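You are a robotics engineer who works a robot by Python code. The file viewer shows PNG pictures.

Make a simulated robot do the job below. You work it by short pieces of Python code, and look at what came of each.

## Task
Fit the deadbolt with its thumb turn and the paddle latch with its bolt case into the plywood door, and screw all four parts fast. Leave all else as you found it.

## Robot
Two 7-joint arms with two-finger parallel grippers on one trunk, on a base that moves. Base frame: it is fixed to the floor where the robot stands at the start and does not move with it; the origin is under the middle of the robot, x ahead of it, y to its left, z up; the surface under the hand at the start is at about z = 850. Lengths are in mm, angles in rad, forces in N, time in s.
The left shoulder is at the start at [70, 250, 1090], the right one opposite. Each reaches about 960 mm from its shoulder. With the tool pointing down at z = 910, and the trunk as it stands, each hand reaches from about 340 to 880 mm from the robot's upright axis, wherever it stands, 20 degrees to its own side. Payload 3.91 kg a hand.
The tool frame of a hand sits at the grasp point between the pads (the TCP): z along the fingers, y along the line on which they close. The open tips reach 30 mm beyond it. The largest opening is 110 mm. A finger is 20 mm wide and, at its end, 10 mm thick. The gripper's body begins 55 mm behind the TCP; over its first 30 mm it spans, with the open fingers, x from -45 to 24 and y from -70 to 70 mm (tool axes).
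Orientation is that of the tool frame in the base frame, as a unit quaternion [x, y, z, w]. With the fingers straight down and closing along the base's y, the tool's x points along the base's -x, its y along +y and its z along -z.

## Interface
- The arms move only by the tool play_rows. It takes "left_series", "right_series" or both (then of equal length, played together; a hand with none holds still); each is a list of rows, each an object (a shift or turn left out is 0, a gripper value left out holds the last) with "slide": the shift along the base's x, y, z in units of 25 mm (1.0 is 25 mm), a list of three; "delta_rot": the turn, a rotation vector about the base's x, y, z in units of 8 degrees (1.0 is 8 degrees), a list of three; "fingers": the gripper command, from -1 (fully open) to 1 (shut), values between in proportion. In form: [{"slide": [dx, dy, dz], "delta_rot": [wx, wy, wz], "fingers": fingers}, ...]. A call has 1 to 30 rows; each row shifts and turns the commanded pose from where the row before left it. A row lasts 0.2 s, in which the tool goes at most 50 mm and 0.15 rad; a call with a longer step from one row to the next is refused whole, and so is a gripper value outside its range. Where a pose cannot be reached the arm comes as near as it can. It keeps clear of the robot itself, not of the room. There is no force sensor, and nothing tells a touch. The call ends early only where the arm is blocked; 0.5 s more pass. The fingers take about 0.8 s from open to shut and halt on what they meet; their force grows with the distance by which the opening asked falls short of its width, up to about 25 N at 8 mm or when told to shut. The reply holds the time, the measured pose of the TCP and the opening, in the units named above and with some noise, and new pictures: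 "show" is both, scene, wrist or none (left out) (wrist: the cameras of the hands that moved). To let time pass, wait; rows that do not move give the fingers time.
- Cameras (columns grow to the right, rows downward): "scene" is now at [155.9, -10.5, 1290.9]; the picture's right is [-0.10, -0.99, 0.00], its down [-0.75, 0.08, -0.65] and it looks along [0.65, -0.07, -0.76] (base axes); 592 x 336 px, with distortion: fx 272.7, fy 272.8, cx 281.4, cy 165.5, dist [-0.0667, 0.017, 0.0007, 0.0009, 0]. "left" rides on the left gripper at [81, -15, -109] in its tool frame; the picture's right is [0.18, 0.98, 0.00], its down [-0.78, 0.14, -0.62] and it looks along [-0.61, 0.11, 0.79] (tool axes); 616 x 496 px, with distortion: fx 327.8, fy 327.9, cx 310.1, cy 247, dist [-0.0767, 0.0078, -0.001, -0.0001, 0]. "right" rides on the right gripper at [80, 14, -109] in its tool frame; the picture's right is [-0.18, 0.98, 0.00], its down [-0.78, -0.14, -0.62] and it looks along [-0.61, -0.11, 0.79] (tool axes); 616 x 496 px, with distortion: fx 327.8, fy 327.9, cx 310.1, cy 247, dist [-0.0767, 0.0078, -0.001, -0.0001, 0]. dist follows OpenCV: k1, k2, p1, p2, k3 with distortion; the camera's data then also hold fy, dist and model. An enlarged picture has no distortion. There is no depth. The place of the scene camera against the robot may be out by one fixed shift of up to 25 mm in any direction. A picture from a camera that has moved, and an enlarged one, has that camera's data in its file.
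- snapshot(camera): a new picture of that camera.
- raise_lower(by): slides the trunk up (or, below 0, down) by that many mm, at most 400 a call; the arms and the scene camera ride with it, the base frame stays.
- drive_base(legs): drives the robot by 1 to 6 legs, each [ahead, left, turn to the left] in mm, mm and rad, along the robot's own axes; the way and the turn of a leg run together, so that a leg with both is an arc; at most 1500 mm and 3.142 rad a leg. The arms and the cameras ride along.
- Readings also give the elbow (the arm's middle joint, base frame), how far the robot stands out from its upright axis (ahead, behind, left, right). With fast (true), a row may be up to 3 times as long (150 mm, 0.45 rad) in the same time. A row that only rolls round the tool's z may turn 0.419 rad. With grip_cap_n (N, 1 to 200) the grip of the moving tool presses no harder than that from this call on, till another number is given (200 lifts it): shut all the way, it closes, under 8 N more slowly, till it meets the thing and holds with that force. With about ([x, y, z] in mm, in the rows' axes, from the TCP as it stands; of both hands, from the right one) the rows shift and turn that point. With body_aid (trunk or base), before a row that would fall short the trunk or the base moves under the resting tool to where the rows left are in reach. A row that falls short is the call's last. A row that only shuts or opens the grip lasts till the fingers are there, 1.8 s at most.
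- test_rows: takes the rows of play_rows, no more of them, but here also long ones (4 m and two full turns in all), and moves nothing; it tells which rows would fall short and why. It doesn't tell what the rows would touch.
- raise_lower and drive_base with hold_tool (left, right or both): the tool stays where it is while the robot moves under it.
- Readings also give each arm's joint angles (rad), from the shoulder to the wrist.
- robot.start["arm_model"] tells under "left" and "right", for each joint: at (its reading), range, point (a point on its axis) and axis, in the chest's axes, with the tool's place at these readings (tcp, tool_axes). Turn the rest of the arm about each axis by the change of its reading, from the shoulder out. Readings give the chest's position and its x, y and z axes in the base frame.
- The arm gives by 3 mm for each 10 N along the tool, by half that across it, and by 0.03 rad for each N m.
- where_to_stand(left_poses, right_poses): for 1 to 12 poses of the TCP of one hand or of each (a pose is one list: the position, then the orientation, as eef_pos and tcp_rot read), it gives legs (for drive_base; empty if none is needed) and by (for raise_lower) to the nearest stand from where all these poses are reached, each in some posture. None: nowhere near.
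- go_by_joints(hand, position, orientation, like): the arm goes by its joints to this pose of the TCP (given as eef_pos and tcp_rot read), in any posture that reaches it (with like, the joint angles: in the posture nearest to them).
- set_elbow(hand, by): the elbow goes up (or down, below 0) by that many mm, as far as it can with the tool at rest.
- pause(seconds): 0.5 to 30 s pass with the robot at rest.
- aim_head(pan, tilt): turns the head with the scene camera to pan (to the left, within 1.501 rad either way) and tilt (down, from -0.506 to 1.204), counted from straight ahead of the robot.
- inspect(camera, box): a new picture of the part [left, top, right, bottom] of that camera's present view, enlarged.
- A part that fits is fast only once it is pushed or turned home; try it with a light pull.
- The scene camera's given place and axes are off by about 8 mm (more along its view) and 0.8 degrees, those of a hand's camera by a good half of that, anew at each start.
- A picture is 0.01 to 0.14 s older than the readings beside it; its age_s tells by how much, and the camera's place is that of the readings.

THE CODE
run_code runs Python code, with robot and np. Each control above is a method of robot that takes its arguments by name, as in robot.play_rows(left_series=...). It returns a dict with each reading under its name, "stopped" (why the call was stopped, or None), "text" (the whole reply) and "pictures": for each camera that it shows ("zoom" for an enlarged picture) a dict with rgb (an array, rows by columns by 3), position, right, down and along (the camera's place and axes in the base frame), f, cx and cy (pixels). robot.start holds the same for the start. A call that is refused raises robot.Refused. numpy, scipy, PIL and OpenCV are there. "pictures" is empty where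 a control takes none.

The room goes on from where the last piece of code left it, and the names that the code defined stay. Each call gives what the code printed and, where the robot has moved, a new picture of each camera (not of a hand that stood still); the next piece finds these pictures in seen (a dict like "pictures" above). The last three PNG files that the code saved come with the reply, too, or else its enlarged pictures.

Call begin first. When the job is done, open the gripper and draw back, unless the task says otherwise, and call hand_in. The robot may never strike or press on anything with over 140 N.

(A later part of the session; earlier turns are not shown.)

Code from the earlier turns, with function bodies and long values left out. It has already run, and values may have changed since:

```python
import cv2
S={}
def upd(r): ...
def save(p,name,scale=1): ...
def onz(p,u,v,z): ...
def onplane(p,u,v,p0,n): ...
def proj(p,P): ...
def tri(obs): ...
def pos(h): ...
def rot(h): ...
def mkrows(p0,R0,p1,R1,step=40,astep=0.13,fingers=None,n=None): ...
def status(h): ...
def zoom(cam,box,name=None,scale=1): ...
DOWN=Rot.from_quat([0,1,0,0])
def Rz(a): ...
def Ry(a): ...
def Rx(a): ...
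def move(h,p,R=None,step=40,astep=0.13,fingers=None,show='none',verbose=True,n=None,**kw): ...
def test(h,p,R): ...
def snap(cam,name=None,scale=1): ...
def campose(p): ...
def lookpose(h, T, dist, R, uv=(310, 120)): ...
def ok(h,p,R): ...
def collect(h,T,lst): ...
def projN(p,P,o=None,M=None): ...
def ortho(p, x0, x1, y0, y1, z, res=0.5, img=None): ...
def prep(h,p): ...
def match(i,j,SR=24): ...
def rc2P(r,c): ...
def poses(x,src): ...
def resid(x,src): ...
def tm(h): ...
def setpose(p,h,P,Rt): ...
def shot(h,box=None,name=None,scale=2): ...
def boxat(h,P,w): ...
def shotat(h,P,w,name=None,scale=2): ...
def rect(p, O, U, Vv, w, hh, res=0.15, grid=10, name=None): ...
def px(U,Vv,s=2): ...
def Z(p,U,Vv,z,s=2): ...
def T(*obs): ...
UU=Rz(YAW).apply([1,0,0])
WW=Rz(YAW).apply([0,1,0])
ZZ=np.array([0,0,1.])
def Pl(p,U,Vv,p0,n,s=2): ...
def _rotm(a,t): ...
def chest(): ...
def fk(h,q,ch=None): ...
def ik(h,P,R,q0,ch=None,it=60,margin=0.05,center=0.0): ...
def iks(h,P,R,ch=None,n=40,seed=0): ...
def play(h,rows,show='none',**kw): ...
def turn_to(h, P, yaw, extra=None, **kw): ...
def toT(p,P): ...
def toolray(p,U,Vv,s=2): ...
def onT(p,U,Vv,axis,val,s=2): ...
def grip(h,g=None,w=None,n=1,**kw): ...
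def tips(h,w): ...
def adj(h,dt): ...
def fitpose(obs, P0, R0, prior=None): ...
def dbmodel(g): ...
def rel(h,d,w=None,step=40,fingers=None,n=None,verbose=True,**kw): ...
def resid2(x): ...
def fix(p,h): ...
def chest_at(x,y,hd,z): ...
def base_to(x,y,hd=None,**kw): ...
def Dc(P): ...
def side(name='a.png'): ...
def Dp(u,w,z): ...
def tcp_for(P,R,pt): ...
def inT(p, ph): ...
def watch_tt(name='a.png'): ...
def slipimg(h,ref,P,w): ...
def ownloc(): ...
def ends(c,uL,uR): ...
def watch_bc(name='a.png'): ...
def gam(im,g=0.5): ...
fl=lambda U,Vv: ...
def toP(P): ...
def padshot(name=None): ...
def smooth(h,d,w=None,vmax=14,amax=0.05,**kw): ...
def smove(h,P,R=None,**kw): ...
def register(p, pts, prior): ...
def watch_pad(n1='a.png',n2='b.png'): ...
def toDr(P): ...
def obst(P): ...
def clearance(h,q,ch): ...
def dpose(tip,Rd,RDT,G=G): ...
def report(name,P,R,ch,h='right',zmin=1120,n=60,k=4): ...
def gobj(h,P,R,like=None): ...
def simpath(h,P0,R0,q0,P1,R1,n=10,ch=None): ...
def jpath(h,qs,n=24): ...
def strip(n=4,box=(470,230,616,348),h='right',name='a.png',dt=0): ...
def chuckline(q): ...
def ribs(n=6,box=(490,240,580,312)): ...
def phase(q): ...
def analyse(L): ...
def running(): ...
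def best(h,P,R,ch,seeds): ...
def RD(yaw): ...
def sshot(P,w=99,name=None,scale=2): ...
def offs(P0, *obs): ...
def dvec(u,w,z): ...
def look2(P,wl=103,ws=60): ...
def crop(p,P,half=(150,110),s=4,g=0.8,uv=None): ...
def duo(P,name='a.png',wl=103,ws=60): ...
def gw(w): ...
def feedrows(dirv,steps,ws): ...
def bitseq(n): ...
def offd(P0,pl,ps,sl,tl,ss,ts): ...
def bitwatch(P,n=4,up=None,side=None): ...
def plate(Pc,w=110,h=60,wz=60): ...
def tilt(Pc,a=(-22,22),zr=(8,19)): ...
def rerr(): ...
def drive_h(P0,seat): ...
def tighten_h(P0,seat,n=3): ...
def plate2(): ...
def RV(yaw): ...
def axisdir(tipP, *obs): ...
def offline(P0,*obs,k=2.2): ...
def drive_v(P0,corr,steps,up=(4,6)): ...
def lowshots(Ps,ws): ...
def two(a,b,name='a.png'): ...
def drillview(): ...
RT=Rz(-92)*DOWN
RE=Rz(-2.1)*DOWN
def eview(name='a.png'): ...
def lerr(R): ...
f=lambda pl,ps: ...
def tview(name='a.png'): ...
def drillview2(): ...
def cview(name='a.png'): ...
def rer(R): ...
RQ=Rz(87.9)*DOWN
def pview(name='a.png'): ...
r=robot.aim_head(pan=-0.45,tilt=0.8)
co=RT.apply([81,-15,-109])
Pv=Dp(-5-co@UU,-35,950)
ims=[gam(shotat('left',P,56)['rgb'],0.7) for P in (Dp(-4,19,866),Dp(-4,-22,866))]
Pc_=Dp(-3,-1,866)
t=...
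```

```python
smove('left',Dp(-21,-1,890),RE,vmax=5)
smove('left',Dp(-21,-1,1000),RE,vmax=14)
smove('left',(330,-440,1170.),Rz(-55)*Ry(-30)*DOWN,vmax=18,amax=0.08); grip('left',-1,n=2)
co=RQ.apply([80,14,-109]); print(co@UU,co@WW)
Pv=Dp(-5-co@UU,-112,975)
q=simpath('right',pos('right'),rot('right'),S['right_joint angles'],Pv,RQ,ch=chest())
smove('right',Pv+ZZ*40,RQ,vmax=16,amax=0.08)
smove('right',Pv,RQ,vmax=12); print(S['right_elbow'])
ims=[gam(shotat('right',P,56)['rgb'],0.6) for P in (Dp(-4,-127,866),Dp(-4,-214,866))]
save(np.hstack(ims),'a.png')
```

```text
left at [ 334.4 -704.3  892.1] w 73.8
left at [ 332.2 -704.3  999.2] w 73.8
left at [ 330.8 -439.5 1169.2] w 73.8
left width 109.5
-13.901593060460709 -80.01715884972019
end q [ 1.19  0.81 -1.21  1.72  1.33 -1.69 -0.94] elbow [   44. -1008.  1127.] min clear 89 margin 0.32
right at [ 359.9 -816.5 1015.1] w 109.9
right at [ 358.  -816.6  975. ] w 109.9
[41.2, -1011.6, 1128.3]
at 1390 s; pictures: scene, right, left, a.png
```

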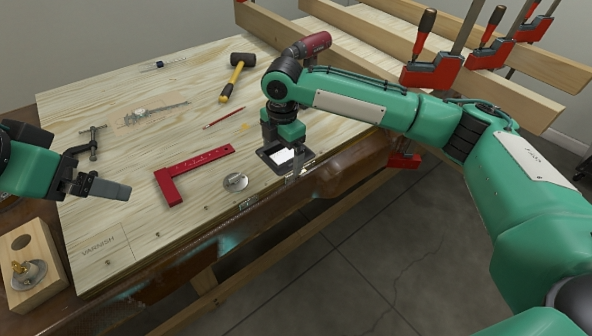

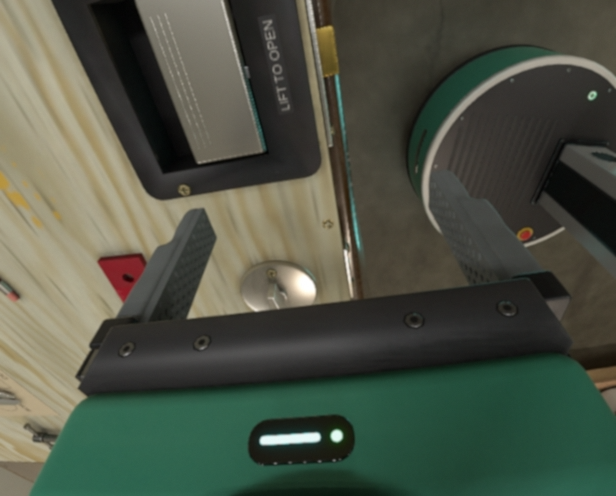

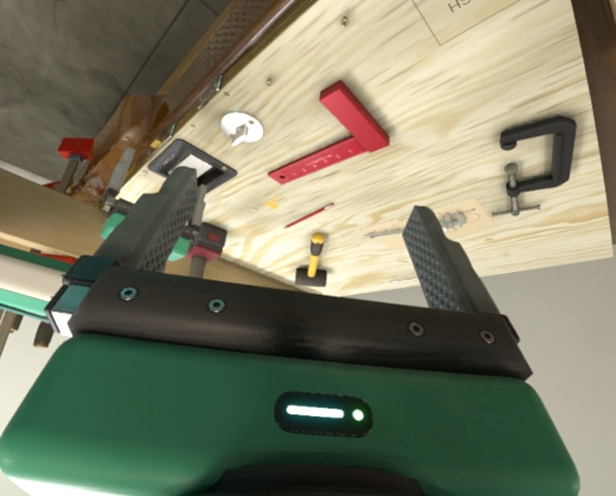

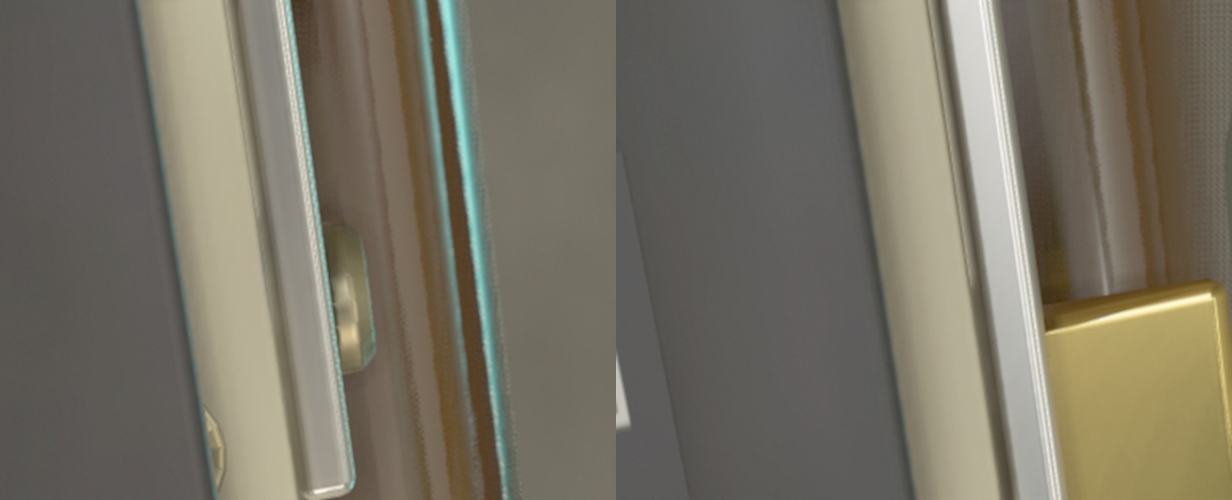

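```python
smove('right',Pv-WW*85,RQ,vmax=12); print(S['right_elbow'])
ims=[gam(shotat('right',P,56)['rgb'],0.6) for P in (Dp(-4,-214,866),)]
save(np.hstack(ims),'a.png')
```

```text
right at [ 355.8 -901.1  974.1] w 109.9
[6.7, -1029.3, 1138.5]
at 1393 s; pictures: scene, right, a.png
```

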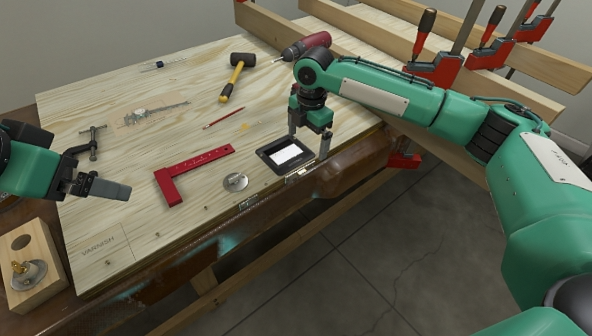

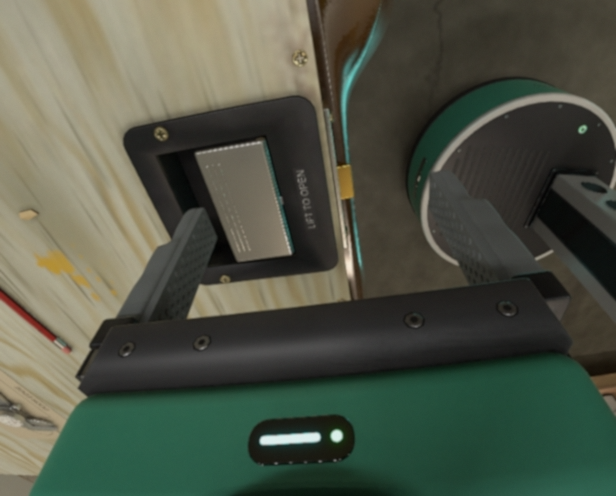

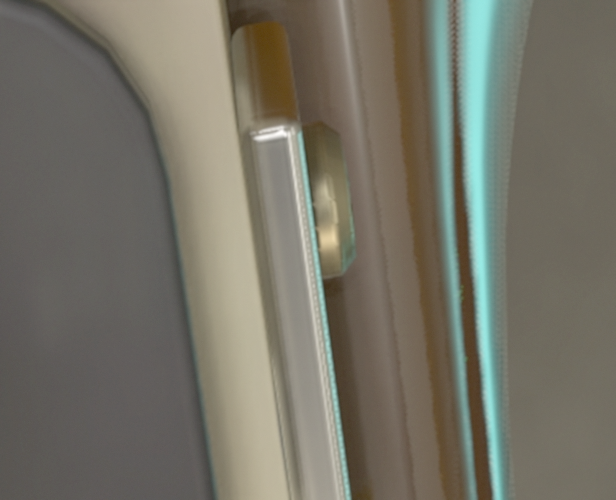

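```python
Pk=Dp(-3,-170,866)
grip('right',w=46,n=2)
smove('right',Dp(-20,-170.7,985),RE,vmax=12,amax=0.09)
print('before',tilt(Pk,a=(-44,44),zr=(8,17)))
smove('right',Dp(-20,-170.7,891),RE,vmax=10)
smove('right',Dp(-15,-170.7,890),RE,vmax=3); print(Dc(pos('right')))
grip('right',w=31,n=2)
grip('right',1,n=2,grip_cap_n=20); print(Dc(pos('right')),rer(RE))
pr0,ps0=cview(None)
ab=list(Dp(-10,-170.7,866)-pos('right'))
play('right',[{'delta_rot':list(UU*(-0.55)/8)}]*3+[{'slide':[0,0,0]}],about=ab); print('roll',Dc(pos('right')),S['right_width'],rer(RE))
pr1,ps1=cview(None)
grip('right',w=46,n=3)
smove('right',Dp(-22,-170.7,892),RE,vmax=5)
smove('right',Dp(-22,-170.7,1000),RE,vmax=14)
print('after',tilt(Pk,a=(-44,44),zr=(8,17)))
b=gam(rect(sshot(Pk,70),Pk,-WW,ZZ,130,60,res=0.15,grid=0),0.7); save(b,'a.png')
```

```text
right width 45.7
right at [ 328.4 -874.8  985.4] w 45.7
before (np.float64(1.63), np.float64(11.43))
right at [ 328.1 -872.   890.6] w 45.7
right at [ 333.4 -874.7  890.6] w 45.7
[ -14.42 -171.37  890.6 ]
right width 30.7
right width 25.8
[ -14.51 -171.67  890.8 ] [-0.23  0.   -0.19]
roll [ -13.98 -169.75  890.4 ] 25.8 [-1.72  0.03 -0.19]
right width 46.5
right at [ 324.9 -875.2  892.4] w 46.5
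right at [ 325.1 -873.3  999.9] w 46.5
after (np.float64(-0.82), np.float64(11.55))
at 1415 s; pictures: scene, right, a.png
```

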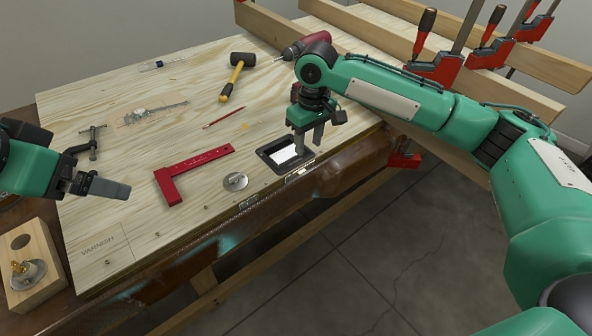

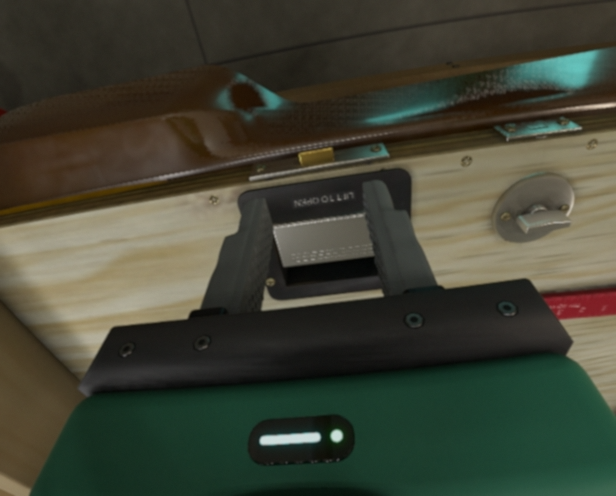

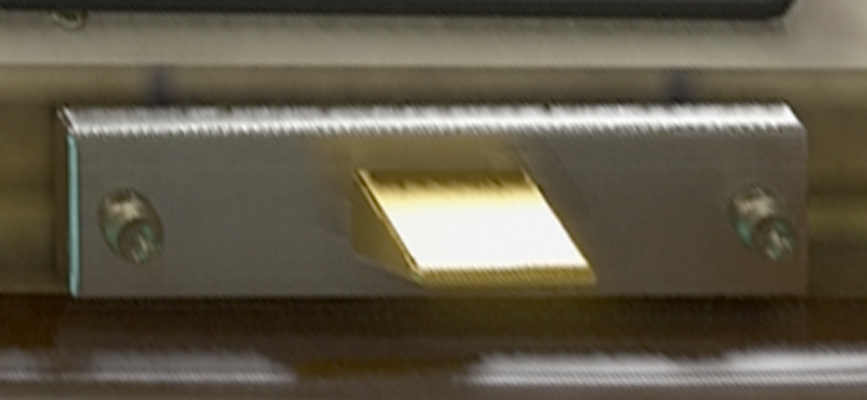

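```python
q=simpath('right',pos('right'),rot('right'),S['right_joint angles'],np.array([250,-880,1140.]),Rz(20)*Ry(-20)*DOWN,ch=chest())
smove('right',(250,-880,1140.),Rz(20)*Ry(-20)*DOWN,vmax=16,amax=0.08); grip('right',-1,n=2,grip_cap_n=200)
r=robot.pause(seconds=3); upd(r)
print(tilt(Dp(-3,-1,866)),tilt(Pk,a=(-44,44),zr=(8,17)),running(),S['left_width'],S['right_width'])
c=gam(sshot(Dp(45,-100,885),150)['rgb'],0.8)
d=gam(sshot(np.array([570,-1080,1000.]),190)['rgb'],0.8)
save(np.vstack([cv2.resize(x,None,fx=2,fy=2,interpolation=cv2.INTER_CUBIC) for x in (c,d)]),'a.png')
```

```text
end q [ 1.16  1.26 -0.83  2.09  1.56 -1.59  0.19] elbow [ -115. -1068.  1187.] min clear 95 margin 0.27
right at [ 250.9 -880.9 1139.2] w 46.5
right width 109.8
(np.float64(0.4), np.float64(10.34)) (np.float64(-0.73), np.float64(11.48)) False 109.5 109.8
at 1423 s; pictures: scene, right, a.png
```

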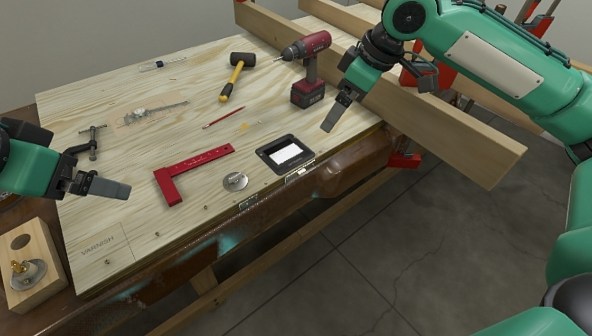

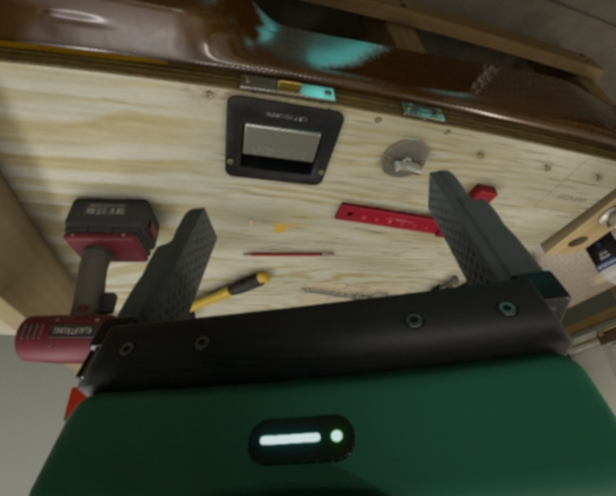

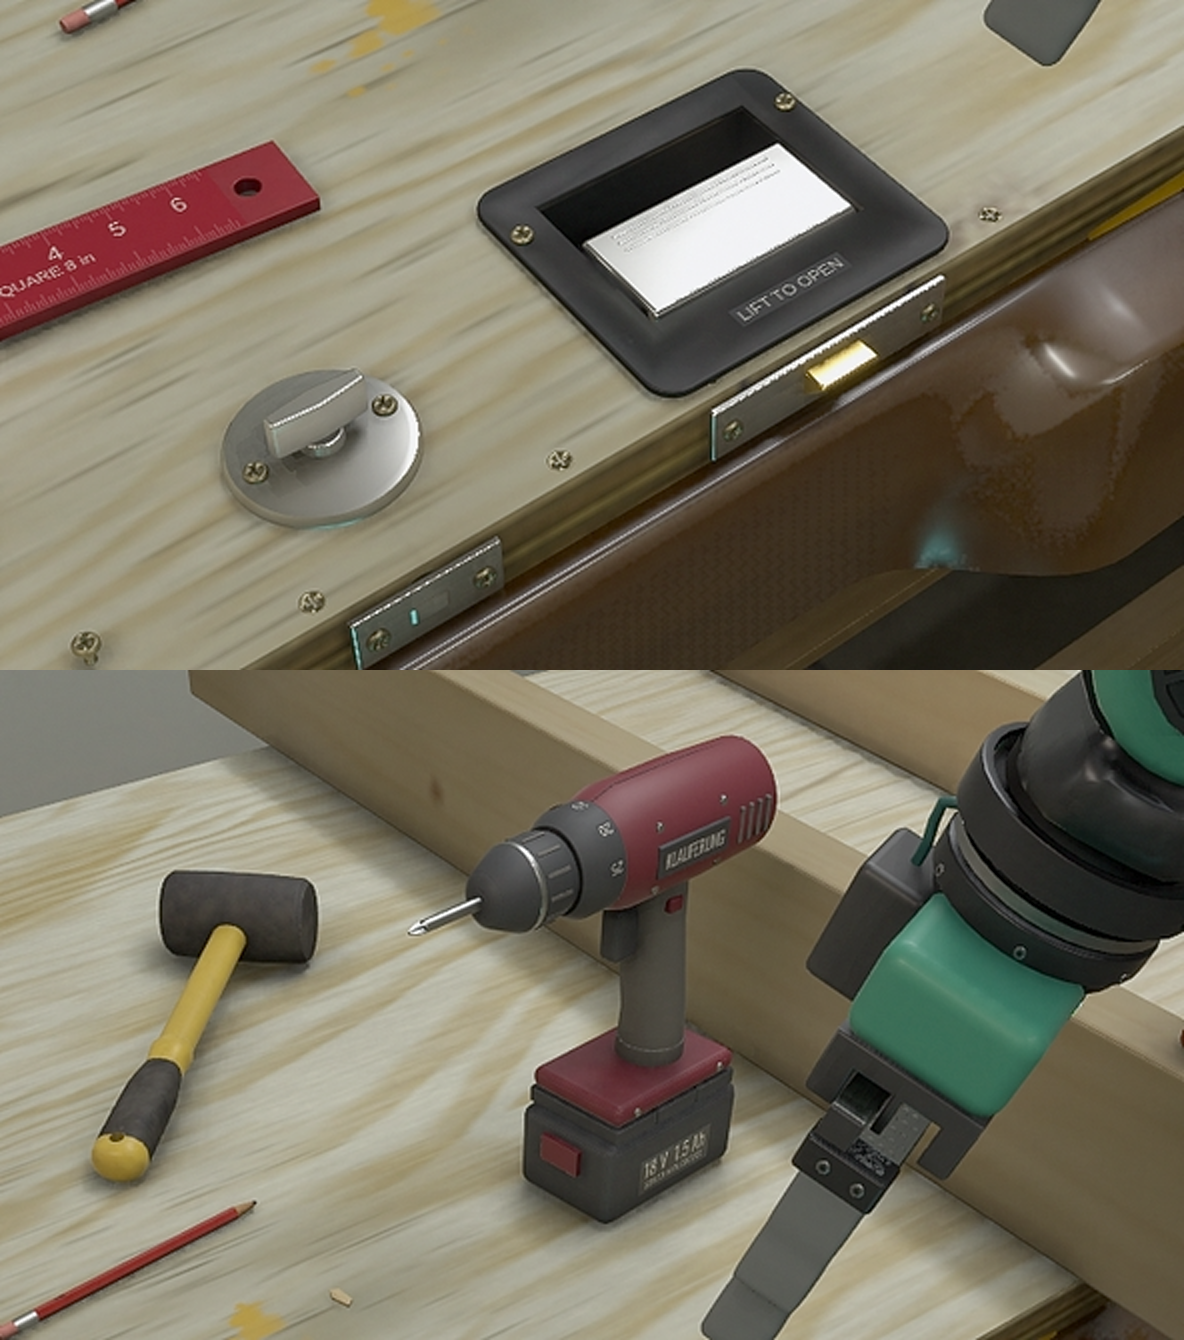

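Request:
hand_in()

```text
Handed in.
```

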